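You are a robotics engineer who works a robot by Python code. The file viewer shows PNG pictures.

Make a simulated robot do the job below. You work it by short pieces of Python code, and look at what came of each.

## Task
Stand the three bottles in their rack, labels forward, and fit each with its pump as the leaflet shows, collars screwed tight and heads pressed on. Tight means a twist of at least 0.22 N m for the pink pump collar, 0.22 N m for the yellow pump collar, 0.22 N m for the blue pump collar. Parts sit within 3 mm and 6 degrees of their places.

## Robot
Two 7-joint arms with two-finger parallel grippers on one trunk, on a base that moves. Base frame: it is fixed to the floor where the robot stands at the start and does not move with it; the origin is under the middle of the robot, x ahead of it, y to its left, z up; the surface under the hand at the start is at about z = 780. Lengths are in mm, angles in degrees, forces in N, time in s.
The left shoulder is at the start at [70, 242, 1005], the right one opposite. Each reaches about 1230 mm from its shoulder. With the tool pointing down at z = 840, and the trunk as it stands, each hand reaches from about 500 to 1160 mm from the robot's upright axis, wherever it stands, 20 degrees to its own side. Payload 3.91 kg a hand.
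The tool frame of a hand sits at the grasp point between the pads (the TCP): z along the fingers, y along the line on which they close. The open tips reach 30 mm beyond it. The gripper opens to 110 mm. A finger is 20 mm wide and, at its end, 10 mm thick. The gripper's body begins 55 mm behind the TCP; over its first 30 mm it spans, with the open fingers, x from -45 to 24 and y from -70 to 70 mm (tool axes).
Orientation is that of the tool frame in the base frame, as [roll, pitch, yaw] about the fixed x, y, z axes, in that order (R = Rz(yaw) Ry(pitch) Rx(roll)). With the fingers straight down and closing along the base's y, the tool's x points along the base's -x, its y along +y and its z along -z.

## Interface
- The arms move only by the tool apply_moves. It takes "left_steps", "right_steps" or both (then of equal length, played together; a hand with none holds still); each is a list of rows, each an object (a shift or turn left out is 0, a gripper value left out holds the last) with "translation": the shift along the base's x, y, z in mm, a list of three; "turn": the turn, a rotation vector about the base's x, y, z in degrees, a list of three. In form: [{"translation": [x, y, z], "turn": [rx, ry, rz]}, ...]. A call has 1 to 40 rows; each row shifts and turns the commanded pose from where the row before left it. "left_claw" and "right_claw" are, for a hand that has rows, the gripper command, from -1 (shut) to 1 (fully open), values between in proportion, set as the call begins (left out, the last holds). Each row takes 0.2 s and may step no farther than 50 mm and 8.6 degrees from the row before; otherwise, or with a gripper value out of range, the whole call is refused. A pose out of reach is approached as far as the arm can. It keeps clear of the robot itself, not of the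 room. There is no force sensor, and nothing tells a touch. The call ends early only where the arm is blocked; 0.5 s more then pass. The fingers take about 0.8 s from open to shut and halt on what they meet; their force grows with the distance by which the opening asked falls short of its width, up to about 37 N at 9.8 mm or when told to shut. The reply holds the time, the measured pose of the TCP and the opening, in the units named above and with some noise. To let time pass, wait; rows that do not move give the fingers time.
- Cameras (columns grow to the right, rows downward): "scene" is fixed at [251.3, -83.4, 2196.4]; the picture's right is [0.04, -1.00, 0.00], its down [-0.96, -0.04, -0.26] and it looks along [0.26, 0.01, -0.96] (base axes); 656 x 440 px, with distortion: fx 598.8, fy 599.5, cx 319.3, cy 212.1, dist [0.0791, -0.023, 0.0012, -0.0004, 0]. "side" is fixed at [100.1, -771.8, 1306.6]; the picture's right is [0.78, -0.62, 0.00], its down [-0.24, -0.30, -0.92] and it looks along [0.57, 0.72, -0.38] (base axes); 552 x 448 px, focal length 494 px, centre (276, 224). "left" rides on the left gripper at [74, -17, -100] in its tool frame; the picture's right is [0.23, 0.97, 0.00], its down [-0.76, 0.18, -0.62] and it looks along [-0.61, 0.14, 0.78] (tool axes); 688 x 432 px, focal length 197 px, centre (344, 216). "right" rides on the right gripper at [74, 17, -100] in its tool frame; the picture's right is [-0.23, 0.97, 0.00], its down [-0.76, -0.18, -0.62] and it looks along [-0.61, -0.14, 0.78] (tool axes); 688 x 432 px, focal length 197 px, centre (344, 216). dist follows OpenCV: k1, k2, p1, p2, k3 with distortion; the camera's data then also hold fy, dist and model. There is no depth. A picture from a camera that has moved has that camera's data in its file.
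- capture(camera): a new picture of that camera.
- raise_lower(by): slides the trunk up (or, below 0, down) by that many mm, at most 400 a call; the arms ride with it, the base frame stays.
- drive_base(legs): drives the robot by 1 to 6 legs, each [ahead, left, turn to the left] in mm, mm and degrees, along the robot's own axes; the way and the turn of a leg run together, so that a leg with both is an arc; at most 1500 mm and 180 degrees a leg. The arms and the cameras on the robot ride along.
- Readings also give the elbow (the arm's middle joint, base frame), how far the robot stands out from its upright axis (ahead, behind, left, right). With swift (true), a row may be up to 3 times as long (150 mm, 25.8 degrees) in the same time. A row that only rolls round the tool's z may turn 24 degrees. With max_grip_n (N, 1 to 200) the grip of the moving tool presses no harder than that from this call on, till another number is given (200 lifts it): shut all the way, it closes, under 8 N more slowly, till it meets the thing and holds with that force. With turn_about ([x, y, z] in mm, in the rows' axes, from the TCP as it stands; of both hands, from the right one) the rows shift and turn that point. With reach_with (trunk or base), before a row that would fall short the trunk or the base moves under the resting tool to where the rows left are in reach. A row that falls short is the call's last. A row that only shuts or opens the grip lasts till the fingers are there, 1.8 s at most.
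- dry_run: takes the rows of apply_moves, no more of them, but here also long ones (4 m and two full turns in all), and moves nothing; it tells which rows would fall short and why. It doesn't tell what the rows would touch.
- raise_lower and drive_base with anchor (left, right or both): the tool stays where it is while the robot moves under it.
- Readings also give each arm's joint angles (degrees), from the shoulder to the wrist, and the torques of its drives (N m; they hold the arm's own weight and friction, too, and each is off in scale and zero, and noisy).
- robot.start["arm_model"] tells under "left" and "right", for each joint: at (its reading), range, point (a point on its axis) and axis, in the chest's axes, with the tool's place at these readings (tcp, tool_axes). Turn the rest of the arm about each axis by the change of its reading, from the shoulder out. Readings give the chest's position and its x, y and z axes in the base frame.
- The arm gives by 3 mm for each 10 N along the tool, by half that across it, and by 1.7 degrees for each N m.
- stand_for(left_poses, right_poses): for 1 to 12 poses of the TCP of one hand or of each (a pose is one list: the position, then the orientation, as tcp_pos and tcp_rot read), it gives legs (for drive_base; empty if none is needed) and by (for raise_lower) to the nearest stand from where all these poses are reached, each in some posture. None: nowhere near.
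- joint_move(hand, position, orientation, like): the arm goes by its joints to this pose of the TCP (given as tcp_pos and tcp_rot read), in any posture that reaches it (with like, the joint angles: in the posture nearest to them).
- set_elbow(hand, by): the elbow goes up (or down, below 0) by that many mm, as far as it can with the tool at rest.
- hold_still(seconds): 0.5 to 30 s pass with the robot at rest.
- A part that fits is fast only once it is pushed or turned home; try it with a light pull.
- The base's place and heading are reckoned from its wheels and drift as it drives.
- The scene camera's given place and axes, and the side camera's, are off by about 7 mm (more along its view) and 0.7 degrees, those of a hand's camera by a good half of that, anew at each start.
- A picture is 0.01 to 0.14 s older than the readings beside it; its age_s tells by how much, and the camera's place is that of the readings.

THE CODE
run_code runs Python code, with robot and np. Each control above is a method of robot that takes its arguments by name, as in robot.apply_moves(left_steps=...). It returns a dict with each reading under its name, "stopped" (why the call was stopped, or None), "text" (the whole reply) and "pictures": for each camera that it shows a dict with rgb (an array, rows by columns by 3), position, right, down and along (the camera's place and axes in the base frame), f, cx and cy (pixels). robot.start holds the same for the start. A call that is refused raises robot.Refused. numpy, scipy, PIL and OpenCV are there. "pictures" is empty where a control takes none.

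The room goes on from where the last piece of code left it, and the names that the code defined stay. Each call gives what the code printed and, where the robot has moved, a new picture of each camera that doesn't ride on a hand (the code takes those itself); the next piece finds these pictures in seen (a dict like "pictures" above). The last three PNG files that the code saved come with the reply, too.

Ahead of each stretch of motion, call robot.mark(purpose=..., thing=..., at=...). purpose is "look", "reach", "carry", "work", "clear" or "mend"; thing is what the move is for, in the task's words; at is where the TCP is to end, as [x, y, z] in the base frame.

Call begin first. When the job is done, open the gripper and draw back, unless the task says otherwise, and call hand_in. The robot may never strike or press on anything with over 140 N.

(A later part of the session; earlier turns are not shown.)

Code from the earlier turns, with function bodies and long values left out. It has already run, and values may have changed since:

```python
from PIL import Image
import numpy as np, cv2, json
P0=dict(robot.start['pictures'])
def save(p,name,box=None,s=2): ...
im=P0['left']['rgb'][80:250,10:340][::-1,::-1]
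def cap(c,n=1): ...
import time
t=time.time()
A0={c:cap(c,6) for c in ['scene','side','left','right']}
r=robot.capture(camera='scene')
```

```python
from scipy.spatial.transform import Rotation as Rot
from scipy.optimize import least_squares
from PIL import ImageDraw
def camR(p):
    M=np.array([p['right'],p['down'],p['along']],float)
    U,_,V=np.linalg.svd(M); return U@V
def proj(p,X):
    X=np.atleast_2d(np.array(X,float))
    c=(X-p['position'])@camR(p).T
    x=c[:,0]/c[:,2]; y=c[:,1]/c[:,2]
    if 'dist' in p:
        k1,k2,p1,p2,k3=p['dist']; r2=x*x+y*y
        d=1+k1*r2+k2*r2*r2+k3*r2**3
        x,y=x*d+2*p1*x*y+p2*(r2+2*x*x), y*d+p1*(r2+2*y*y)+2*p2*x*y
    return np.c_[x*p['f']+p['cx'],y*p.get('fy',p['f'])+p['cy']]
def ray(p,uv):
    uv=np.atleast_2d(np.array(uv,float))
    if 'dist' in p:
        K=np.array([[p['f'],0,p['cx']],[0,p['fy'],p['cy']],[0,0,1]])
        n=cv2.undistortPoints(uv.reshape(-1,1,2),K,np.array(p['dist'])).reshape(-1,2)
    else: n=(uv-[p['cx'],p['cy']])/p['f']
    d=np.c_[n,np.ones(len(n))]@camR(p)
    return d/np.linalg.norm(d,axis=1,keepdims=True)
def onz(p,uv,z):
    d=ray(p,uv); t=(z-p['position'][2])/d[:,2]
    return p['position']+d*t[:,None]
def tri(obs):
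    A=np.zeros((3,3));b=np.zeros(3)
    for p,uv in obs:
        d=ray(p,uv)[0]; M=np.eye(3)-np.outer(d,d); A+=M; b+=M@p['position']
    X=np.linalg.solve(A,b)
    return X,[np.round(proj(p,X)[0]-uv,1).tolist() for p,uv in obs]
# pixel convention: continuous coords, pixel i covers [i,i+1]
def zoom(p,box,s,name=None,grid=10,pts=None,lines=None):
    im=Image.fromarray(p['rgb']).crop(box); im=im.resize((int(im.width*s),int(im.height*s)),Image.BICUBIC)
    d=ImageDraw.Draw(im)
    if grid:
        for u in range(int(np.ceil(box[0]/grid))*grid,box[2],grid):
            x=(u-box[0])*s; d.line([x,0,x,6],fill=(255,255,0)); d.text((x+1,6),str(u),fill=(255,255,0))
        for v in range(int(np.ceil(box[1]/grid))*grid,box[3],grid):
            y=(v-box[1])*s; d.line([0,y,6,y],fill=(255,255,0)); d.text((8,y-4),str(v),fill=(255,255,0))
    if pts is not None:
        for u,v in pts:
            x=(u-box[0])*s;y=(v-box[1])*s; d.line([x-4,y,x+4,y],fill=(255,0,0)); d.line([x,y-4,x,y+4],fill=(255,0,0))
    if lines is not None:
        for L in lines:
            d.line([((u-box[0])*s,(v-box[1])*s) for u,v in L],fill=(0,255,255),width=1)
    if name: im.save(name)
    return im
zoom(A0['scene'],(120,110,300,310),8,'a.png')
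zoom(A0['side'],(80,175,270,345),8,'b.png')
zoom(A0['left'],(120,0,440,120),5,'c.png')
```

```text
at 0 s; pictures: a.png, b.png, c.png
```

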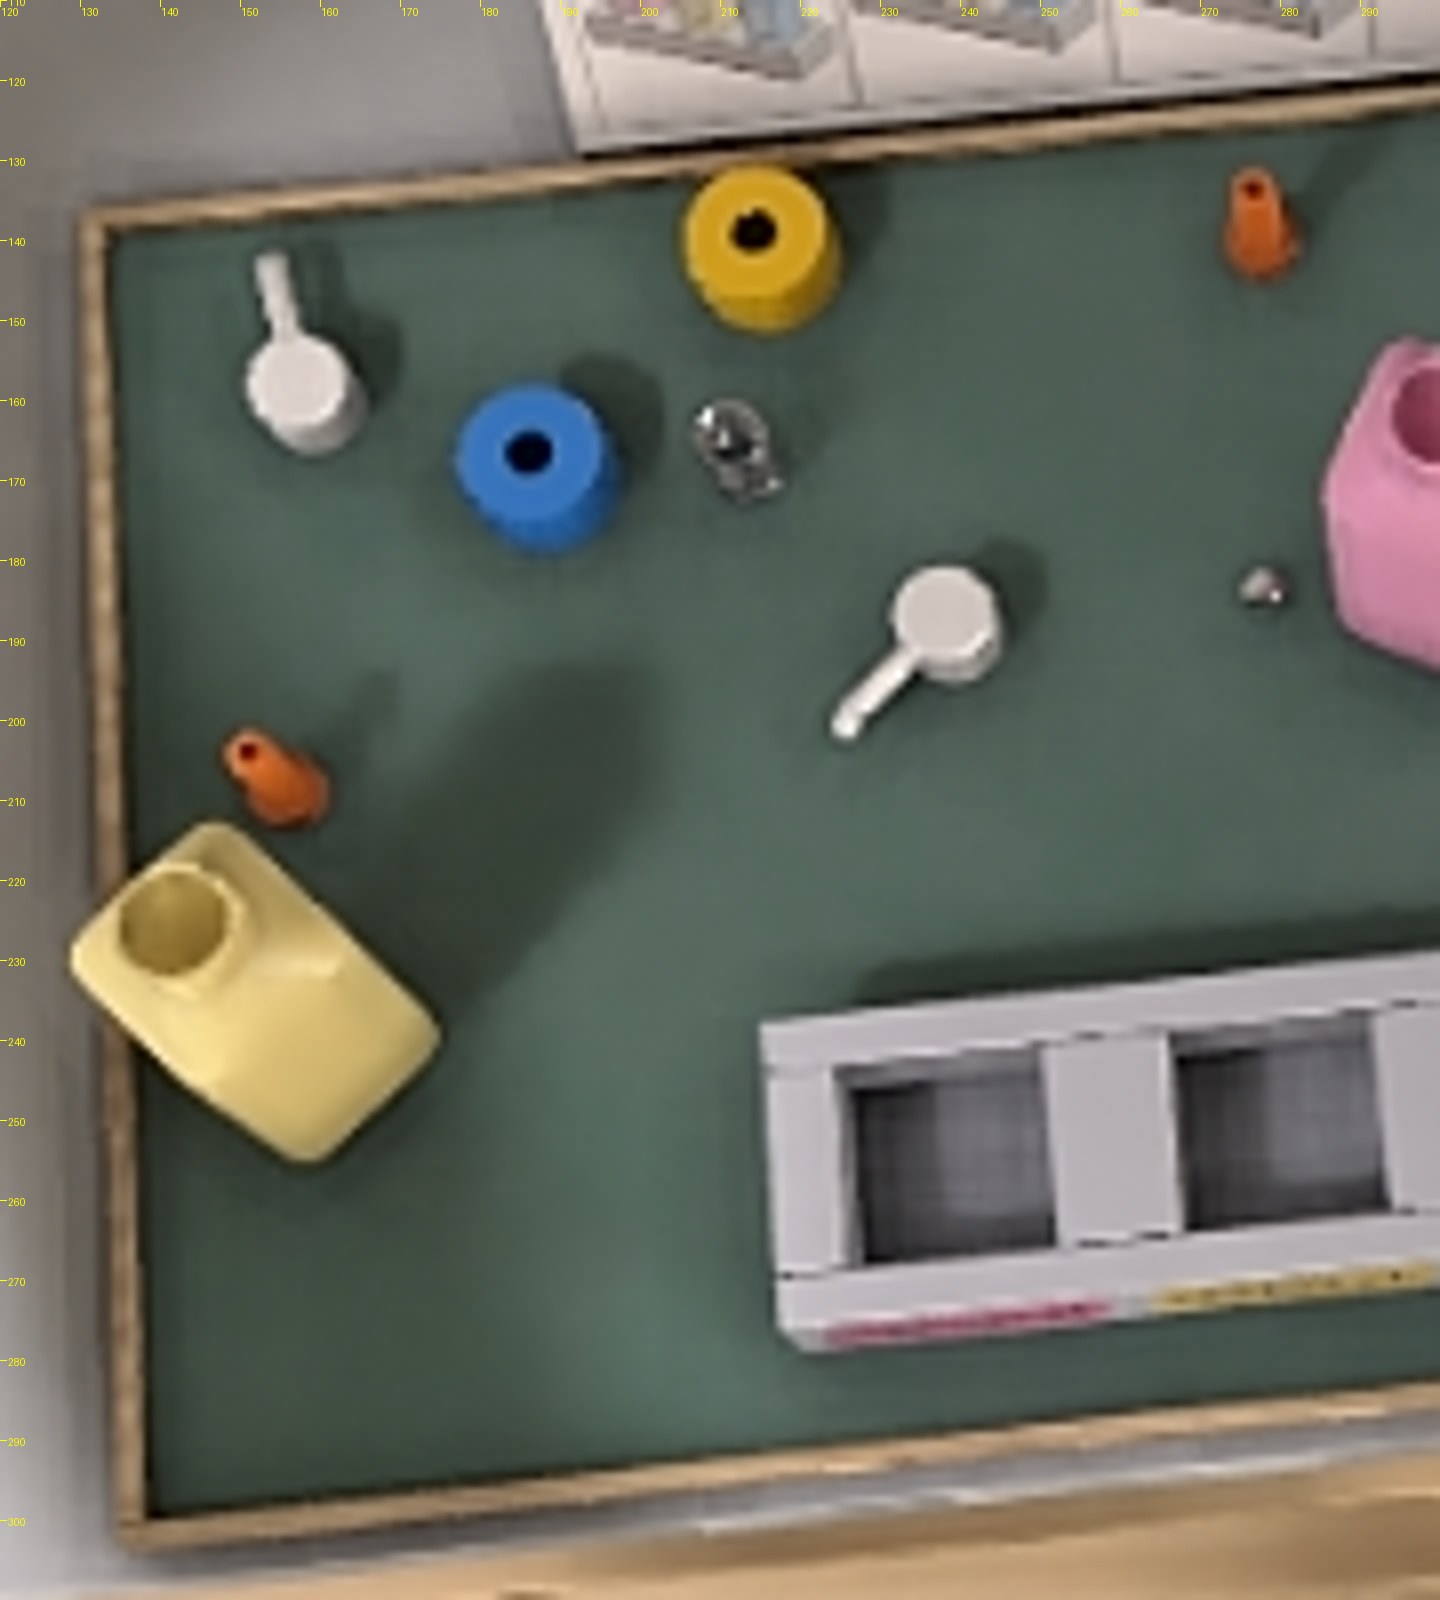

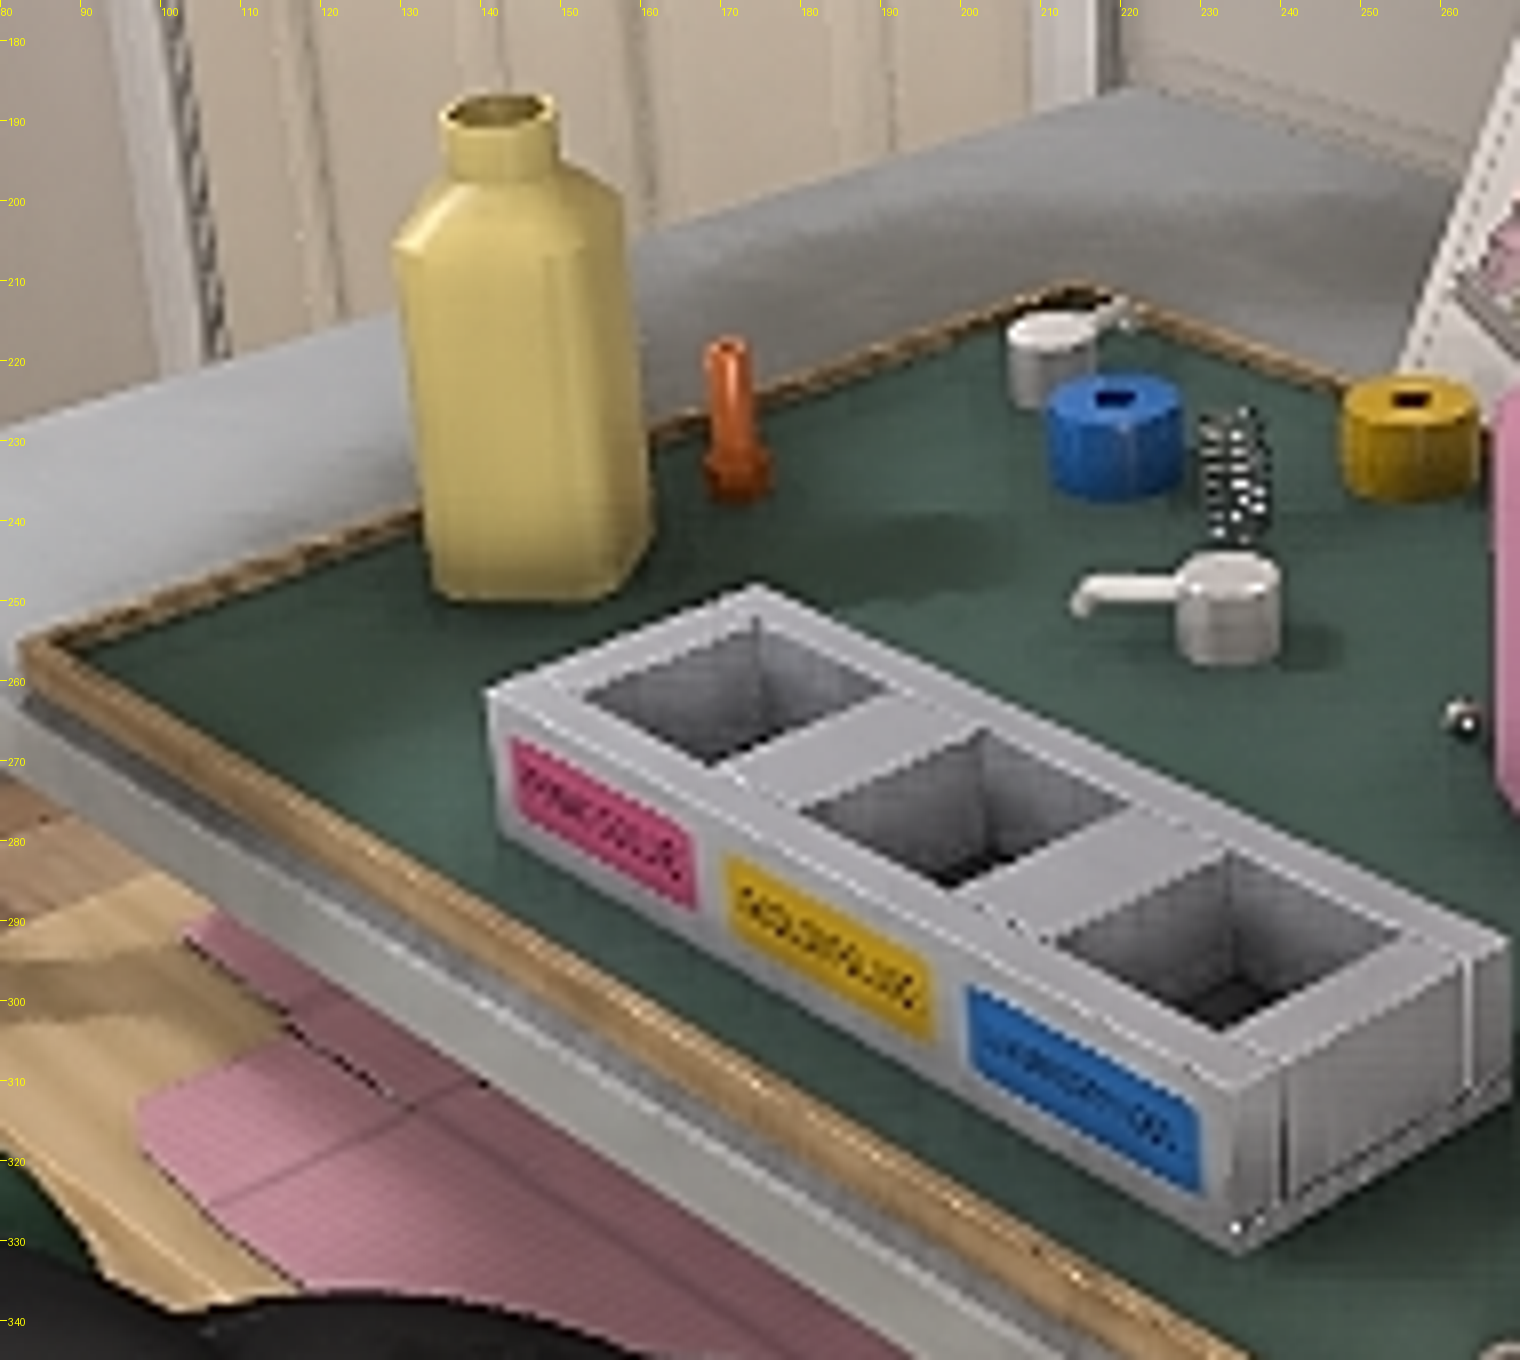

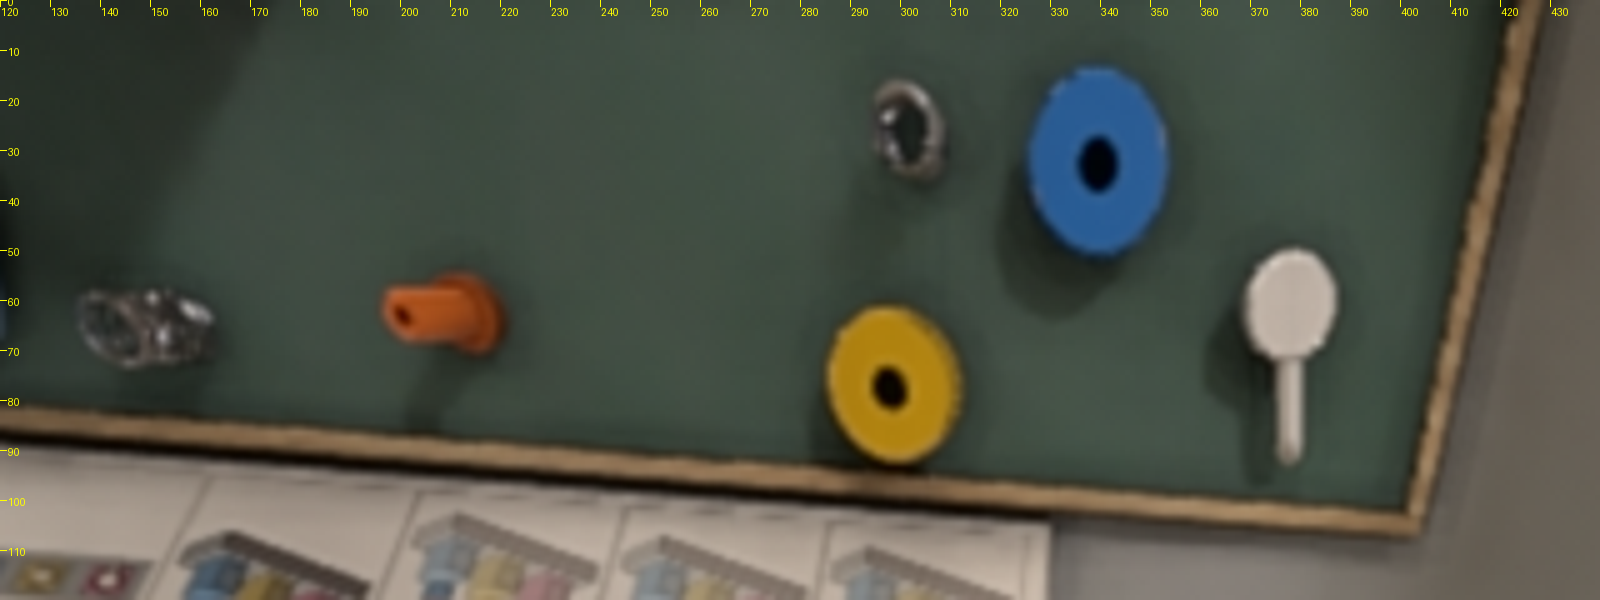

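```python
def cv(o,s,pts): return {k:(o[0]+v[0]/s,o[1]+v[1]/s) for k,v in pts.items()}
OBS=[]  # (picture, name, uv, sigma)
def add(p,d,sig=0.4):
    for k,v in d.items(): OBS.append((p,k,np.array(v,float),sig))
add(A0['scene'],cv((120,110),8,dict(cY=(754,231),cB=(529,452),hA=(297,381),hB=(943,613),pL=(248,750),pM=(1253,188),nY=(174,920),b1=(1263,587),rBL=(760,1024),rFL=(778,1326),tFarL=(80,212),tNearL=(120,1550))))
add(A0['scene'],cv((270,90),8,dict(nP=(246,570),nB=(717,190),B1=(903,402),B2=(970,112),B3=(1180,308),cP=(803,759),pR=(828,1223),b2=(499,797),b3=(600,985),peg1=(810,1094),peg2=(993,1076),peg3=(1178,1053),ring1=(840,1346),ring2=(1025,1326),rBR=(562,1076),rFR=(597,1372))))
add(A0['side'],cv((80,175),8,dict(nY=(498,109),pL=(727,345),hA=(1051,329),cB=(1114,397),cY=(1410,399),hB=(1228,572),b1=(1463,718),rBL=(757,584),rFL=(484,692),rFR=(1234,1088),rBR=(1510,940),tNearL=(17,642),tFarL=(1075,280))))
add(A0['side'],cv((250,195),8,dict(nP=(264,141),nB=(946,177),B1=(948,294),B2=(1241,227),B3=(1300,366),cP=(677,814),pR=(223,958),b2=(394,755),b3=(304,880),peg1=(381,1025),peg2=(575,1120),peg3=(785,1226),ring1=(153,1203),ring2=(349,1314))))
add(A0['left'],cv((120,0),5,dict(cB=(1098,164),cY=(890,388),hA=(1291,304),pM=(402,314),tFarL=(1420,534))))
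add(A0['right'],cv((400,0),5,dict(cP=(664,119),B1=(927,492),B3=(482,735),B2=(680,890),nB=(1057,718))))
CAMS=['scene','side','left','right']
CAL={c:np.zeros(6) for c in CAMS}
def corr(p,cal=None):
    d=CAL[p['cam']] if cal is None else cal
    R=camR(p); q=dict(p)
    q['position']=p['position']+d[:3]@R
    R2=Rot.from_rotvec(np.radians(d[3:])).as_matrix().T@R
    q['right'],q['down'],q['along']=R2
    return q
PT={}
SAMEZ=[['cY','cB','cP'],['nY','nP','nB'],['B1','B2','B3'],['pL','pM','pR'],['hA','hB'],['b1','b2','b3'],['rBL','rFL','rBR','rFR'],['peg1','peg2','peg3'],['ring1','ring2'],['tFarL','tNearL']]
def bundle(verbose=True):
    names=sorted({o[1] for o in OBS if sum(1 for q in OBS if q[1]==o[1])>1})
    X0=[PT[n] if n in PT else tri([(corr(o[0]),o[2]) for o in OBS if o[1]==n])[0] for n in names]
    idx={n:i for i,n in enumerate(names)}
    pics={}
    for o in OBS:
        if o[1] in idx: pics.setdefault(id(o[0]),(o[0],[]))[1].append(o)
    def res(x,det=False):
        cal={c:x[6*i:6*i+6] for i,c in enumerate(CAMS)}; X=x[24:].reshape(-1,3); r=[];D=[]
        for p,os in pics.values():
            q=corr(p,cal[p['cam']]); uv=proj(q,X[[idx[o[1]] for o in os]])
            e=(uv-np.array([o[2] for o in os])); r.append((e/np.array([o[3] for o in os])[:,None]).ravel())
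            if det: D+= [(p['cam'],o[1],np.round(ee,1)) for o,ee in zip(os,e)]
        for c in CAMS:
            s=np.array([4,4,7,.4,.4,.4]) if c in('scene','side') else np.array([2.3,2.3,3,.25,.25,.25])
            r.append(cal[c]/s)
        for g in SAMEZ:
            z=np.array([X[idx[n],2] for n in g if n in idx]); r.append((z-z.mean())/0.3)
        return D if det else np.concatenate(r)
    x0=np.r_[np.concatenate([CAL[c] for c in CAMS]),np.ravel(X0)]
    s=least_squares(res,x0,loss='soft_l1',f_scale=2)
    for i,c in enumerate(CAMS): CAL[c]=s.x[6*i:6*i+6]
    C=np.linalg.inv(s.jac.T@s.jac); sd=np.sqrt(np.diag(C))
    for n in names: PT[n]=s.x[24+3*idx[n]:27+3*idx[n]]
    if verbose:
        for i,c in enumerate(CAMS): print(c,CAL[c].round(2),sd[6*i:6*i+6].round(2))
        for n in names: print(n,PT[n].round(1),sd[24+3*idx[n]:27+3*idx[n]].round(1))
        print([d for d in res(s.x,True) if np.abs(d[2]).max()>0.7], s.cost)
np.set_printoptions(suppress=True,linewidth=160)
bundle()
```

```text
scene [-0.5   0.9  12.16 -0.17  0.16 -0.89] [3.6  3.54 5.03 0.16 0.15 0.17]
side [-2.45  2.42  2.66  0.07 -0.2  -0.12] [3.01 2.8  4.21 0.12 0.16 0.13]
left [ 0.67  1.53  2.6  -0.17  0.09 -0.04] [2.16 2.11 2.64 0.25 0.23 0.2 ]
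right [-2.14  0.7  -4.29  0.09  0.03  0.06] [2.22 1.85 2.75 0.21 0.22 0.2 ]
B1 [ 763.6 -204.2  934.8] [2.3 2.1 2.8]
B2 [ 851.5 -220.4  934.7] [2.5 2.2 2.8]
B3 [ 796.2 -280.3  934.8] [2.4 2.1 2.8]
b1 [693.2  34.7 791.4] [2.5 2.4 3.3]
b2 [685.8 -99.4 791.4] [2.4 2.2 3.3]
b3 [ 628.7 -132.5  791.4] [2.3 2.2 3.2]
cB [716.6 255.9 811.4] [2.6 2.7 3.2]
cP [ 697.9 -189.4  811.3] [2.3 2.1 3.2]
cY [791.5 195.9 811.3] [2.7 2.6 3.2]
hA [735.9 328.6 807.9] [2.7 3.  3.4]
hB [675.  127.8 807.9] [2.5 2.5 3.4]
nB [ 823.5 -149.7  933.3] [2.5 2.2 2.8]
nP [702.9 -24.  933.3] [2.3 2.1 2.8]
nY [538.6 304.3 933.3] [2.6 2.9 2.8]
pL [612.7 320.4 834.9] [2.7 3.1 3.1]
pM [805.5  43.  834.9] [2.6 2.4 3.1]
pR [ 550.2 -199.9  834.9] [2.3 2.1 3.1]
peg1 [ 597.8 -196.8  796.7] [2.3 2.2 3.2]
peg2 [ 607.  -251.   796.8] [2.4 2.2 3.2]
peg3 [ 616.5 -305.5  796.7] [2.4 2.3 3.2]
rBL [542.2 165.8 828.1] [2.5 2.6 3.1]
rBR [ 590.5 -121.4  828.1] [2.3 2.1 3.1]
rFL [454.7 151.3 828. ] [2.5 2.5 3.1]
rFR [ 503.7 -135.2  828.1] [2.3 2.1 3.1]
ring1 [ 524.  -208.8  788.3] [2.3 2.2 3.2]
ring2 [ 533.1 -263.2  788.3] [2.4 2.2 3.2]
tFarL [793.2 406.9 789.8] [3.  3.4 3.5]
tNearL [386.9 338.3 789.9] [2.9 3.2 3.5]
[] 12.780941728707097
at 0 s; pictures: none, as the robot has not moved
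```

```python
def ortho(p,c,z,half=(60,60),s=6,ang=0,name=None,grid=10,raw=False):
    # plan view: up = +x' , left = +y'
    q=p if raw else corr(p)
    H,W=int(2*half[0]*s),int(2*half[1]*s)
    a=half[0]-(np.arange(H)+.5)/s; b=half[1]-(np.arange(W)+.5)/s
    A,B=np.meshgrid(a,b,indexing='ij'); t=np.radians(ang)
    X=np.c_[c[0]+A.ravel()*np.cos(t)-B.ravel()*np.sin(t),c[1]+A.ravel()*np.sin(t)+B.ravel()*np.cos(t),np.full(A.size,z)]
    uv=(proj(q,X)-.5).astype(np.float32)
    uv[((X-q['position'])@q['along'])<1]=-10
    im=cv2.remap(p['rgb'],uv[:,0].reshape(H,W),uv[:,1].reshape(H,W),cv2.INTER_CUBIC)
    im=Image.fromarray(im); d=ImageDraw.Draw(im)
    if grid:
        for u in np.arange(-(half[1]//grid)*grid,half[1],grid):
            x=(half[1]-u)*s; d.line([x,0,x,6],fill=(255,255,0)); d.text((x+1,6),'%g'%u,fill=(255,255,0))
        for v in np.arange(-(half[0]//grid)*grid,half[0],grid):
            y=(half[0]-v)*s; d.line([0,y,6,y],fill=(255,255,0)); d.text((8,y-4),'%g'%v,fill=(255,255,0))
        x,y=W/2,H/2; d.line([x-5,y,x+5,y],fill=(255,0,0)); d.line([x,y-5,x,y+5],fill=(255,0,0))
    if name: im.save(name)
    return im
def tile(ims,name,cols=None):
    cols=cols or len(ims); w=max(i.width for i in ims); h=max(i.height for i in ims)
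    T=Image.new('RGB',(w*cols,h*int(np.ceil(len(ims)/cols))))
    for k,i in enumerate(ims): T.paste(i,((k%cols)*w,(k//cols)*h))
    T.save(name)
RC=np.mean([PT[n] for n in ['rBL','rFL','rBR','rFR']],0); print(RC)
tile([ortho(A0[c],RC,828.1,(60,160),4.5,9.6) for c in ['scene','side']],'a.png',1)
tile([ortho(A0[c],PT[n],z,(50,50),4) for z,c in [(784,'scene'),(784,'side'),(893,'scene')] for n in ['nY','nP','nB']],'b.png',3)
def elev(p,c,half=(80,40),s=6,name=None,grid=10):
    # vertical plane through c facing the camera
    q=corr(p); v=np.array(c[:2])-q['position'][:2]; v/=np.linalg.norm(v); r=np.array([v[1],-v[0]])
    H,W=int(2*half[0]*s),int(2*half[1]*s)
    a=c[2]+half[0]-(np.arange(H)+.5)/s; b=-half[1]+(np.arange(W)+.5)/s
    A,B=np.meshgrid(a,b,indexing='ij')
    X=np.c_[c[0]+B.ravel()*r[0],c[1]+B.ravel()*r[1],A.ravel()]
    uv=(proj(q,X)-.5).astype(np.float32)
    im=Image.fromarray(cv2.remap(p['rgb'],uv[:,0].reshape(H,W),uv[:,1].reshape(H,W),cv2.INTER_CUBIC)); d=ImageDraw.Draw(im)
    for u in np.arange(-(half[1]//grid)*grid,half[1],grid):
        x=(half[1]+u)*s; d.line([x,0,x,6],fill=(255,255,0)); d.text((x+1,6),'%g'%u,fill=(255,255,0))
    for v in np.arange(np.ceil((c[2]-half[0])/grid)*grid,c[2]+half[0],grid):
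        y=(c[2]+half[0]-v)*s; d.line([0,y,6,y],fill=(255,255,0)); d.text((8,y-4),'%g'%v,fill=(255,255,0))
    if name: im.save(name)
    return im
tile([elev(A0['side'],[*PT[n][:2],860],(90,w),5) for n,w in [('nP',40),('B1',40),('pR',40),('cP',40)]],'c.png')
```

```text
[522.75264366  15.11976477 828.09368748]
at 0 s; pictures: a.png, b.png, c.png
```

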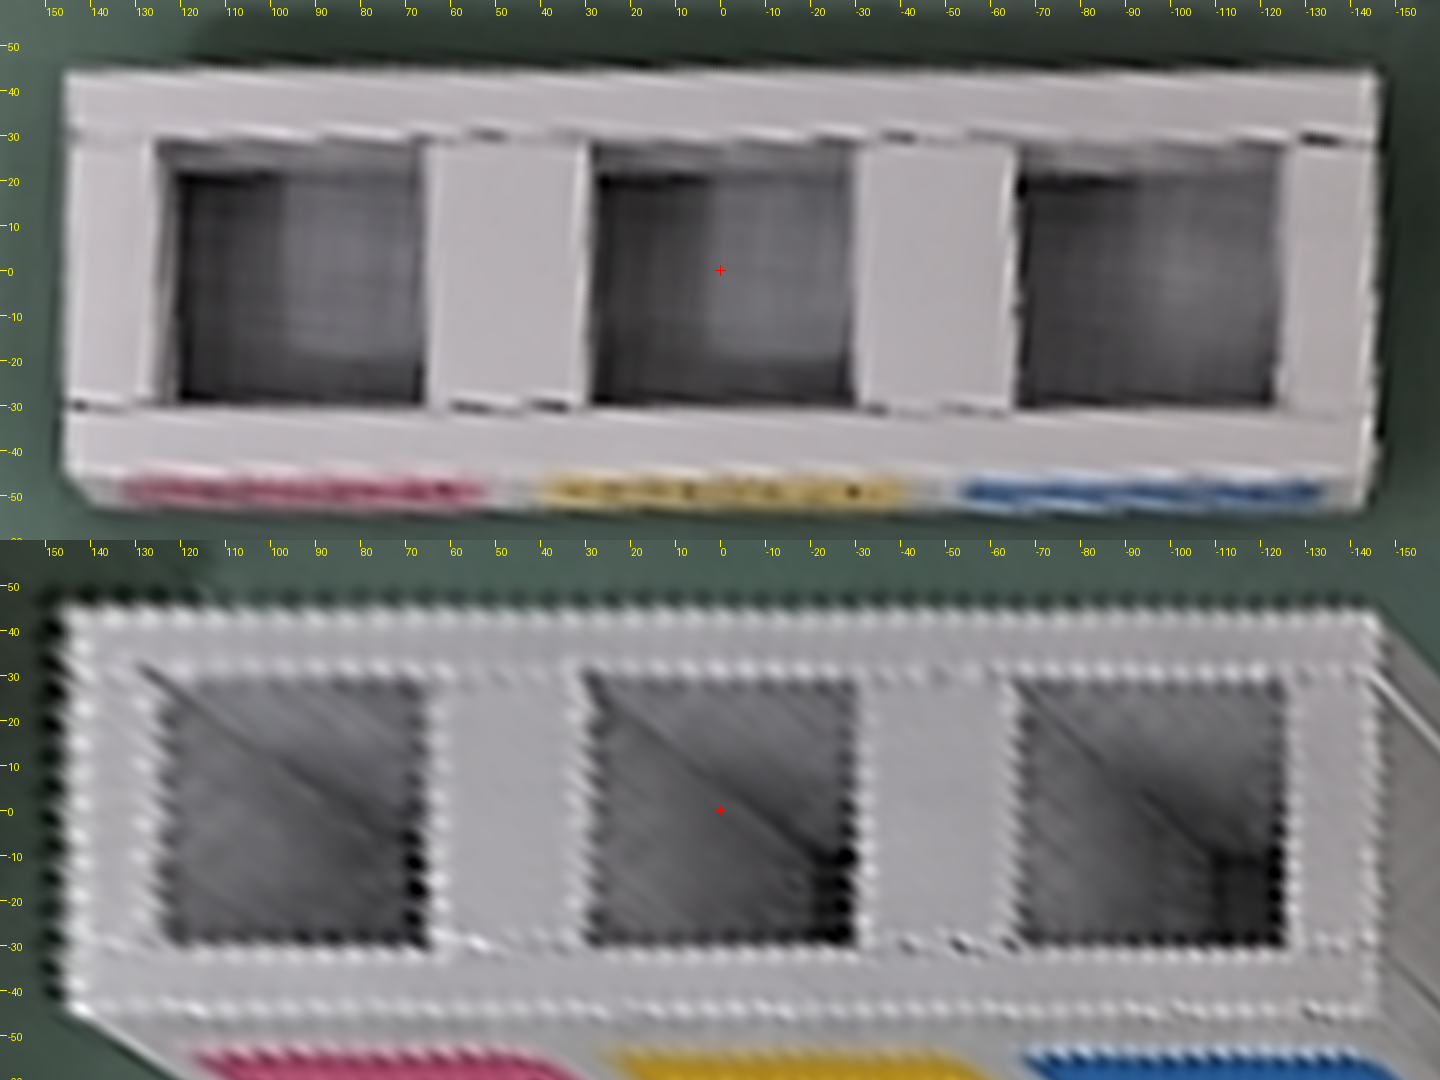

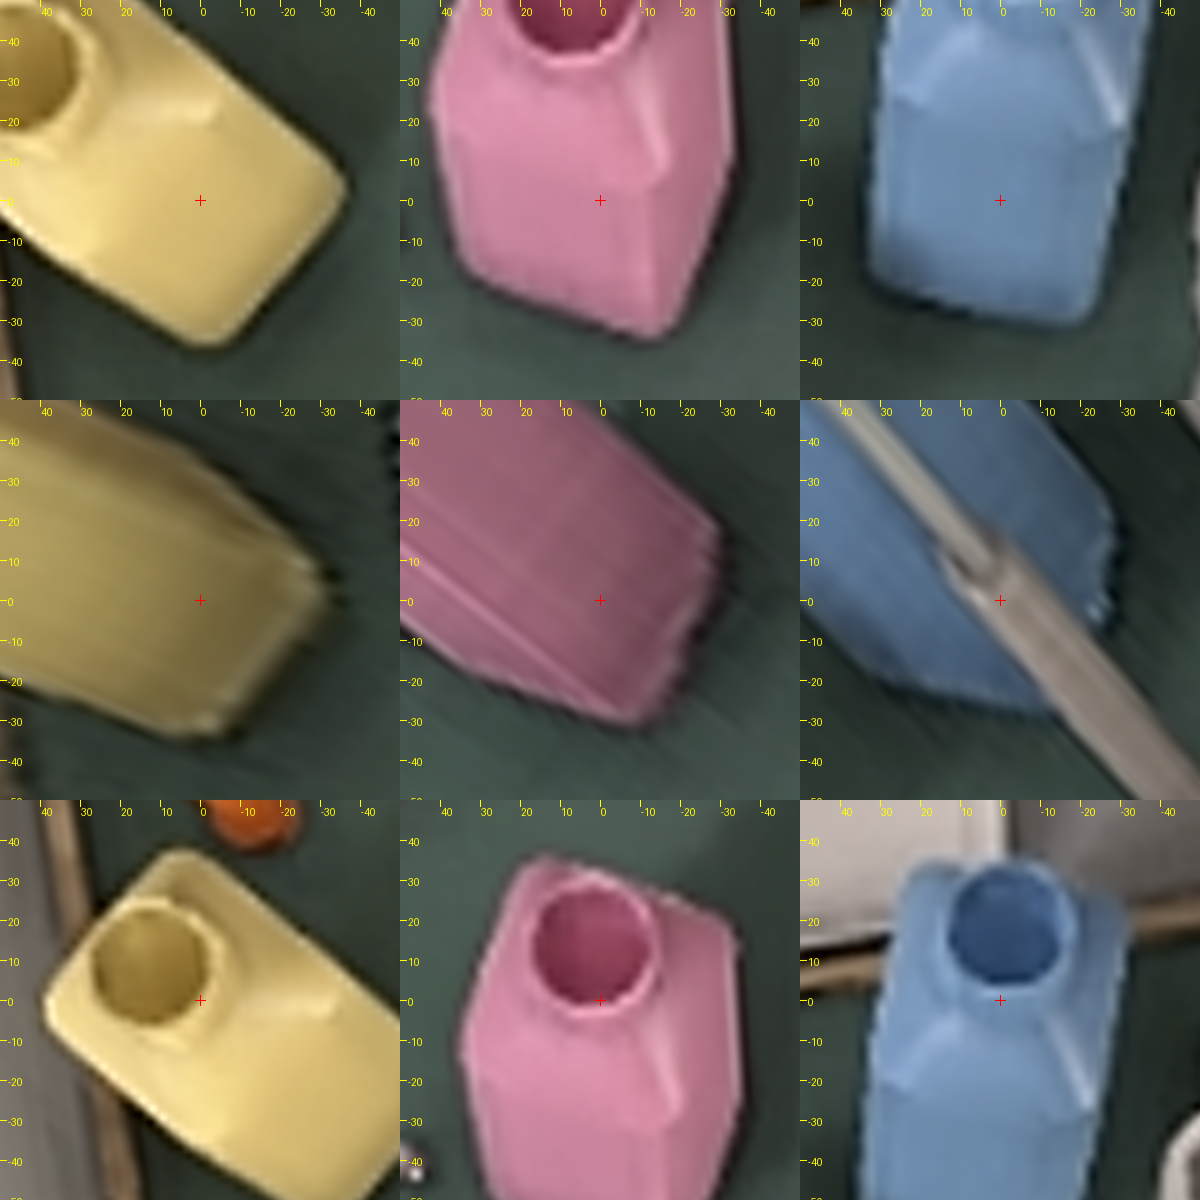

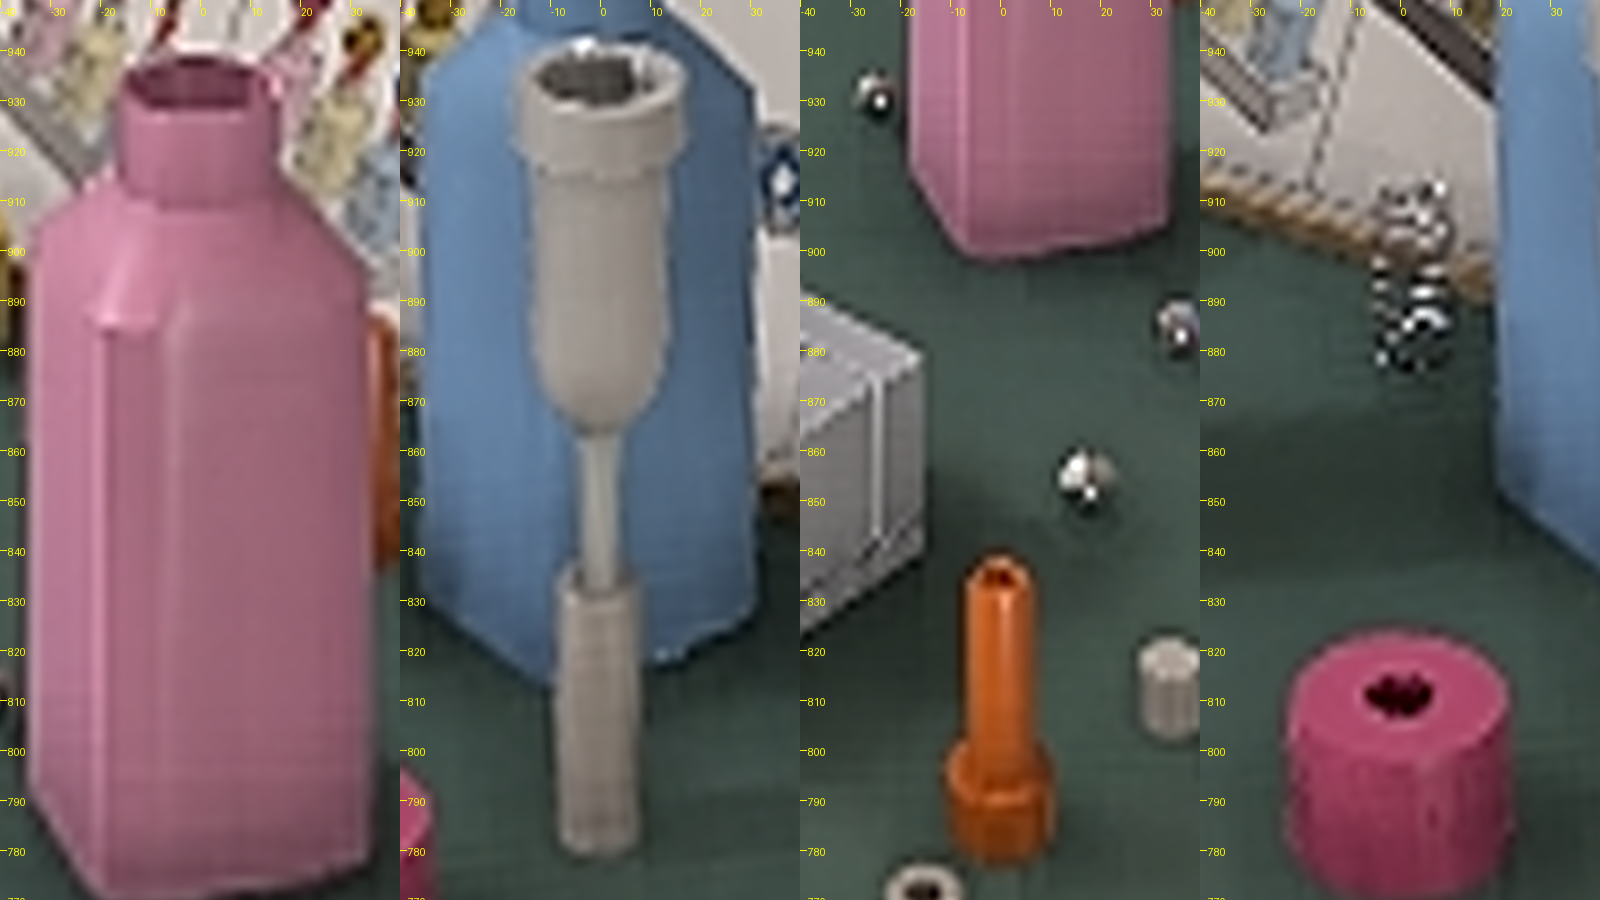

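```python
tile([elev(A0['side'],[817,286,1230],(130,110),3.6,grid=20),elev(A0['side'],[756,-452,1140],(130,110),3.6,grid=20)],'a.png')
zoom(A0['scene'],(460,40,600,170),8,'b.png')
sc=corr(A0['scene']); sd=corr(A0['side'])
for n,a,b in [('leafTL',(110+218/4,57/4),(250+282/7,115+62/7))]:
    print(n,tri([(sc,a),(sd,b)]))
print('TR',tri([(corr(A0['left']),(22,237)),(sd,(250+1286/7,115+222/7))]))
print('BL',tri([(corr(A0['left']),(330,105)),(sc,(192.3,129))]))
print('BR',tri([(corr(A0['left']),(115,89.5)),(sd,(250+1110/8,195+620/8))]))
tile([ortho(A0[c],[640,20],800,(260,400),1.9,0,grid=50) for c in ['scene']],'c.png')
```

```text
leafTL (array([ 977.88970854,  284.094977  , 1038.07241258]), [[-0.4, 0.6], [0.6, -0.2]])
TR (array([1045.61404799, -132.51931864, 1041.85450295]), [[-0.4, 0.3], [-0.1, 0.2]])
BL (array([826.21917266, 259.15532299, 781.50983481]), [[-0.0, 0.0], [-0.0, 0.0]])
BR (array([ 896.53417115, -157.59615267,  784.86978622]), [[-0.3, 0.3], [-0.3, 0.2]])
at 0 s; pictures: a.png, b.png, c.png
```

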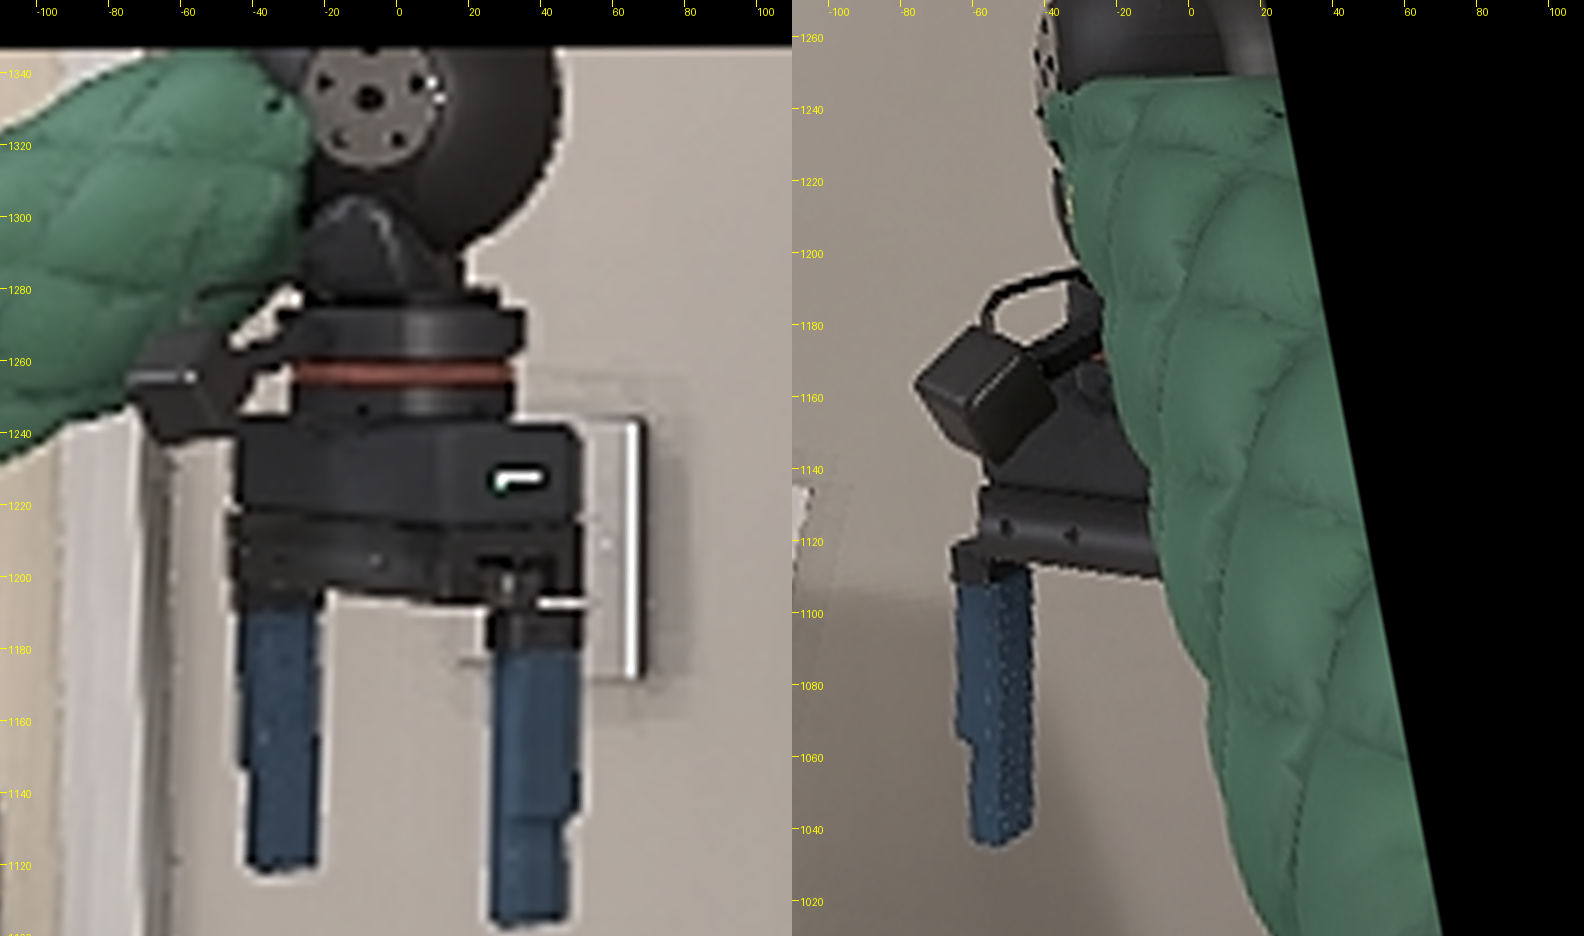

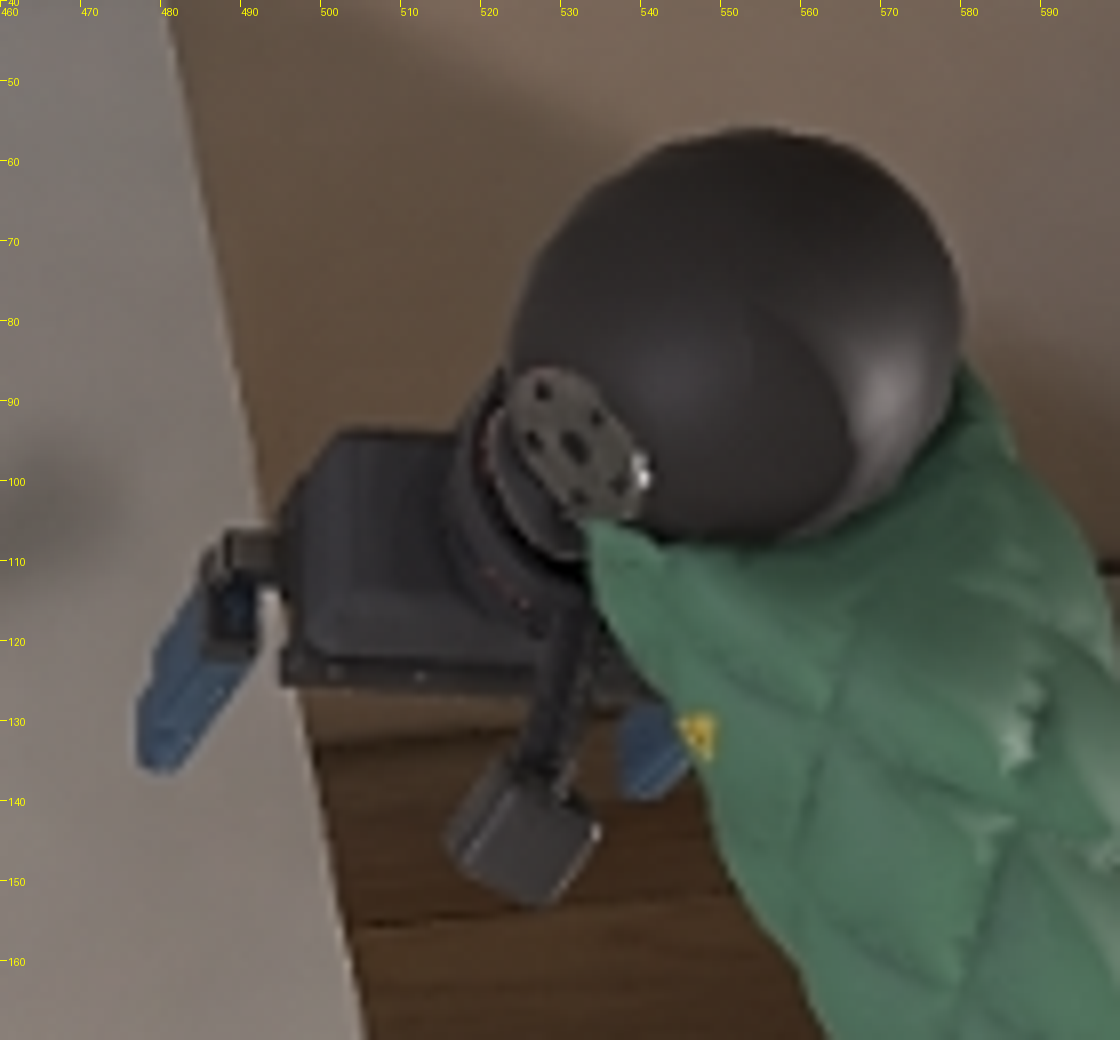

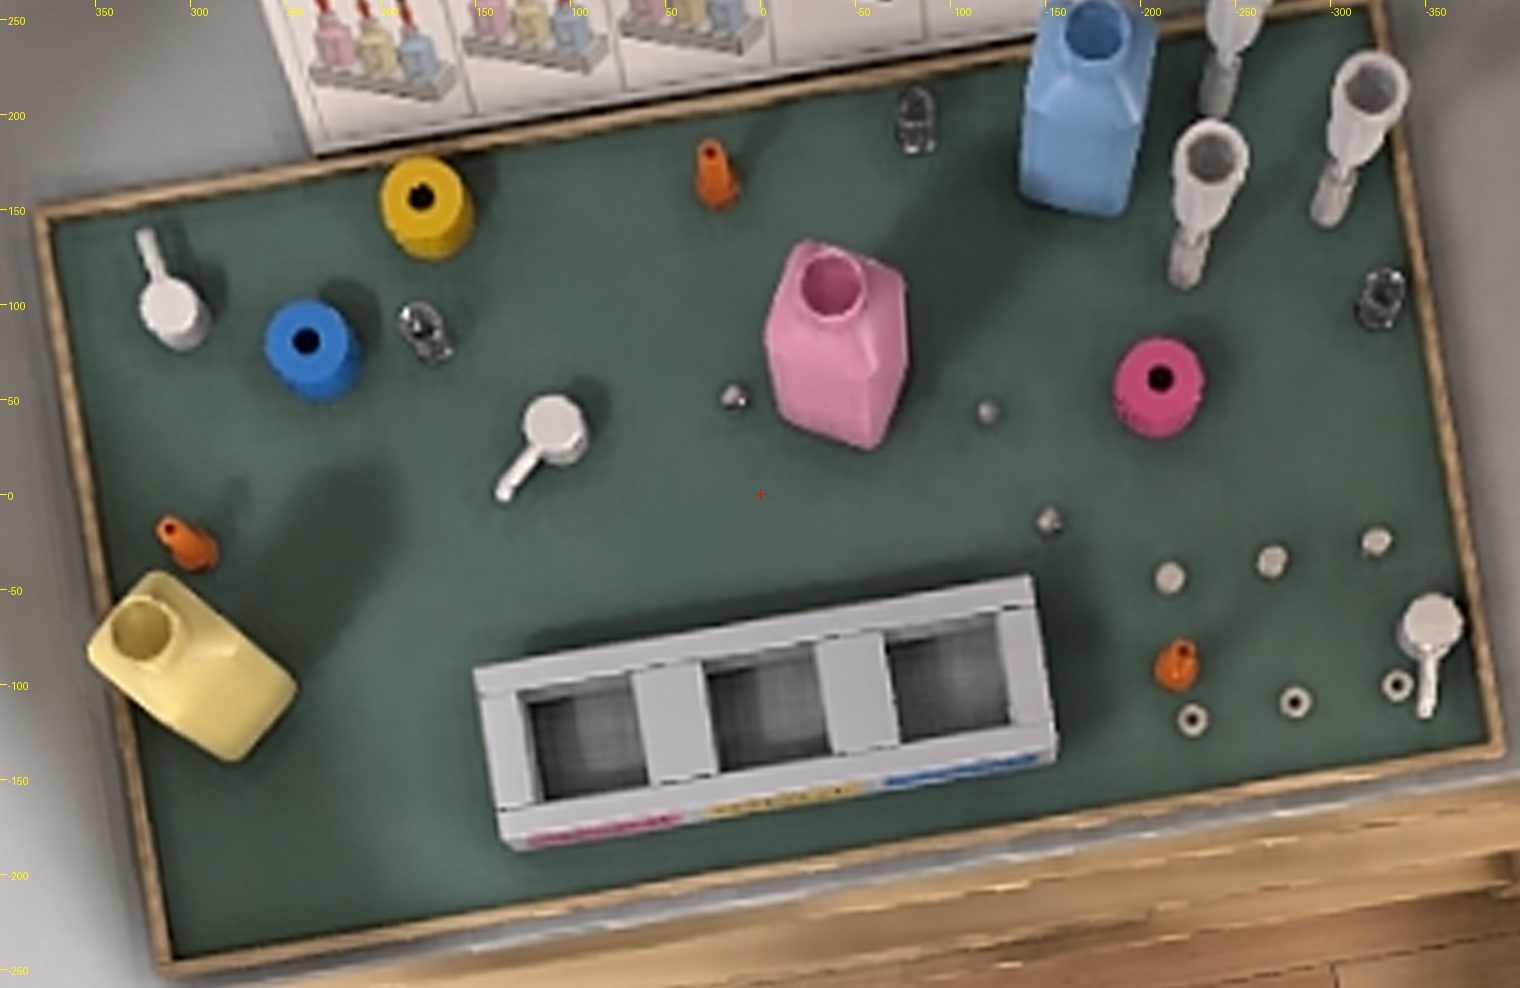

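```python
AM=robot.start['arm_model']
def fk(h,q):
    m=AM[h]; R=np.eye(3); t=np.zeros(3); ax=[];pt=[]
    for i in range(7):
        a=np.array(m['axis'][i]); a=a/np.linalg.norm(a); p=np.array(m['point'][i])
        ax.append(R@a); pt.append(R@p+t)
        Ri=Rot.from_rotvec(a*np.radians(q[i]-m['at'][i])).as_matrix()
        t=R@(p-Ri@p)+t; R=R@Ri
    return R@np.array(m['tcp'])+t, R@np.array(m['tool_axes']).T, np.array(ax), np.array(pt)
def Rdown(psi):  # psi=0: start orientation (camera on the robot's side, looking ahead)
    return Rot.from_euler('xyz',[180,0,180+psi],degrees=True).as_matrix()
def ik(h,X,R,dz,q0,w=0.02):
    rg=np.array(AM[h]['range']); ch=np.array([21,0,1002.8-6+dz]); mid=rg.mean(1); hw=(rg[:,1]-rg[:,0])/2
    def f(q):
        p,Rq,_,_=fk(h,q)
        return np.r_[p+ch-X,200*Rot.from_matrix(R.T@Rq).as_rotvec(),w*(q-q0)*np.array([1,1,1,1,1,1,0.01])]
    s=least_squares(f,np.clip(q0,rg[:,0]+1,rg[:,1]-1),bounds=(rg[:,0],rg[:,1]))
    return s.x,np.linalg.norm(s.fun[:6]),fk(h,s.x)[3][3]+ch
for dz in [0,150,250,350,450]:
    print('dz',dz)
    for h,X in [('left',[507,109,900]),('left',[507,109,1100]),('left',[539,-78,1050]),('left',[805,43,815]),('right',[507,109,1130]),('right',[539,-78,1130]),('right',[539,-78,900]),('right',[850,-220,900]),('right',[550,-200,830])]:
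        q,e,el=ik(h,np.array(X),Rdown(0),dz,np.array(AM[h]['at']))
        print(' ',h,X,q.round(0),round(e,1),el.round(0))
```

```text
dz 0
  left [507, 109, 900] [ 89.  45. -77. 137. 100. -99.  92.] 0.0 [ 488.  602. 1005.]
  left [507, 109, 1100] [ 104.   42.  -67.  127.  119. -108.   92.] 0.0 [ 491.  578. 1117.]
  left [539, -78, 1050] [ 100.   21.  -72.  117.  109. -105.  100.] 0.0 [ 590.  400. 1101.]
  left [805, 43, 815] [ 85.  30. -83.  96.  87. -95.  66.] 0.0 [567. 482. 964.]
  right [507, 109, 1130] [102.  15. -65. 113. -66. 110. -75.] 0.0 [ 595. -347. 1134.]
  right [539, -78, 1130] [101.  36. -63. 120. -63. 113. -87.] 0.0 [ 526. -531. 1108.]
  right [539, -78, 900] [ 84.  40. -72. 132. -83. 104. -88.] 0.0 [ 516. -563.  968.]
  right [850, -220, 900] [  85.   41.  -74.   92.  -93.  103. -130.] 0.0 [ 511. -571.  976.]
  right [550, -200, 830] [  78.   57.  -74.  135.  -90.   99. -103.] 0.0 [ 405. -673.  944.]
dz 150
  left [507, 109, 900] [ 79.  46. -87. 137.  82. -92.  91.] 0.0 [ 475.  608. 1074.]
  left [507, 109, 1100] [  93.   45.  -74.  135.  105. -101.   92.] 0.0 [ 490.  598. 1183.]
  left [539, -78, 1050] [ 90.  22. -79. 122.  96. -99. 101.] 0.0 [ 596.  412. 1155.]
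  left [805, 43, 815] [ 77.  29. -88.  94.  79. -87.  65.] 0.0 [ 559.  477. 1042.]
  right [507, 109, 1130] [ 91.  16. -71. 121. -78. 106. -73.] 0.0 [ 609. -360. 1179.]
  right [539, -78, 1130] [ 90.  39. -68. 129. -75. 107. -88.] 0.0 [ 524. -554. 1167.]
  right [539, -78, 900] [  73.   42.  -80.  132. -100.   97.  -91.] 0.0 [ 494. -573. 1033.]
  right [850, -220, 900] [  76.   42.  -77.   93. -100.   94. -130.] 0.0 [ 499. -575. 1060.]
  right [550, -200, 830] [  67.   57.  -82.  133. -106.   90. -105.] 0.0 [ 387. -673. 1030.]
dz 250
  left [507, 109, 900] [ 72.  46. -93. 134.  70. -87.  89.] 0.0 [ 464.  607. 1124.]
  left [507, 109, 1100] [ 86.  46. -80. 137.  94. -97.  92.] 0.0 [ 484.  605. 1228.]
  left [539, -78, 1050] [ 83.  23. -85. 123.  87. -96. 100.] 0.0 [ 592.  418. 1193.]
  left [805, 43, 815] [ 71.  28. -91.  90.  74. -81.  63.] 0.0 [ 551.  465. 1094.]
  right [507, 109, 1130] [ 84.  17. -76. 124. -88. 103. -74.] 0.0 [ 607. -369. 1207.]
  right [539, -78, 1130] [ 82.  40. -73. 132. -86. 103. -89.] 0.0 [ 514. -565. 1206.]
  right [539, -78, 900] [  66.   42.  -85.  130. -110.   92.  -93.] 0.0 [ 475. -575. 1083.]
  right [850, -220, 900] [  71.   41.  -80.   91. -104.   88. -132.] 0.0 [ 492. -569. 1117.]
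  right [550, -200, 830] [  61.   55.  -87.  128. -115.   84. -106.] 0.0 [ 379. -665. 1089.]
dz 350
  left [507, 109, 900] [ 66.  45. -98. 129.  61. -82.  88.] 0.0 [ 453.  599. 1177.]
  left [507, 109, 1100] [ 79.  46. -87. 137.  82. -92.  91.] 0.0 [ 475.  608. 1274.]
  left [539, -78, 1050] [ 77.  23. -90. 122.  77. -92.  99.] 0.0 [ 581.  421. 1234.]
  left [805, 43, 815] [ 66.  26. -93.  84.  70. -75.  61.] 0.0 [ 542.  445. 1147.]
  right [507, 109, 1130] [ 77.  18. -82. 124. -98. 100. -76.] 0.0 [ 594. -377. 1239.]
  right [539, -78, 1130] [ 75.  41. -78. 133. -97.  99. -90.] 0.0 [ 499. -572. 1249.]
  right [539, -78, 900] [  60.   41.  -90.  125. -119.   87.  -96.] 0.0 [ 457. -570. 1137.]
  right [850, -220, 900] [  66.   39.  -82.   86. -108.   82. -133.] 0.0 [ 488. -555. 1174.]
  right [550, -200, 830] [  55.   53.  -91.  122. -123.   78. -108.] 0.0 [ 374. -651. 1147.]
dz 450
  left [507, 109, 900] [  60.   43. -102.  122.   53.  -76.   86.] 0.0 [ 443.  585. 1232.]
  left [507, 109, 1100] [ 72.  46. -93. 134.  70. -87.  89.] 0.0 [ 464.  607. 1324.]
  left [539, -78, 1050] [ 71.  23. -96. 118.  68. -87.  97.] 0.0 [ 565.  420. 1278.]
  left [805, 43, 815] [ 61.  22. -95.  75.  67. -69.  58.] 0.0 [ 531.  415. 1199.]
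  right [507, 109, 1130] [  70.   19.  -88.  123. -108.   96.  -78.] 0.0 [ 575. -385. 1277.]
  right [539, -78, 1130] [  68.   42.  -84.  131. -107.   94.  -93.] 0.0 [ 481. -575. 1297.]
  right [539, -78, 900] [  54.   40.  -93.  118. -126.   81.  -98.] 0.0 [ 440. -558. 1193.]
  right [850, -220, 900] [  61.   36.  -84.   79. -111.   75. -135.] 0.0 [ 484. -531. 1231.]
  right [550, -200, 830] [  49.   50.  -93.  113. -129.   71. -109.] 0.0 [ 370. -629. 1203.]
at 0 s; pictures: none, as the robot has not moved
```

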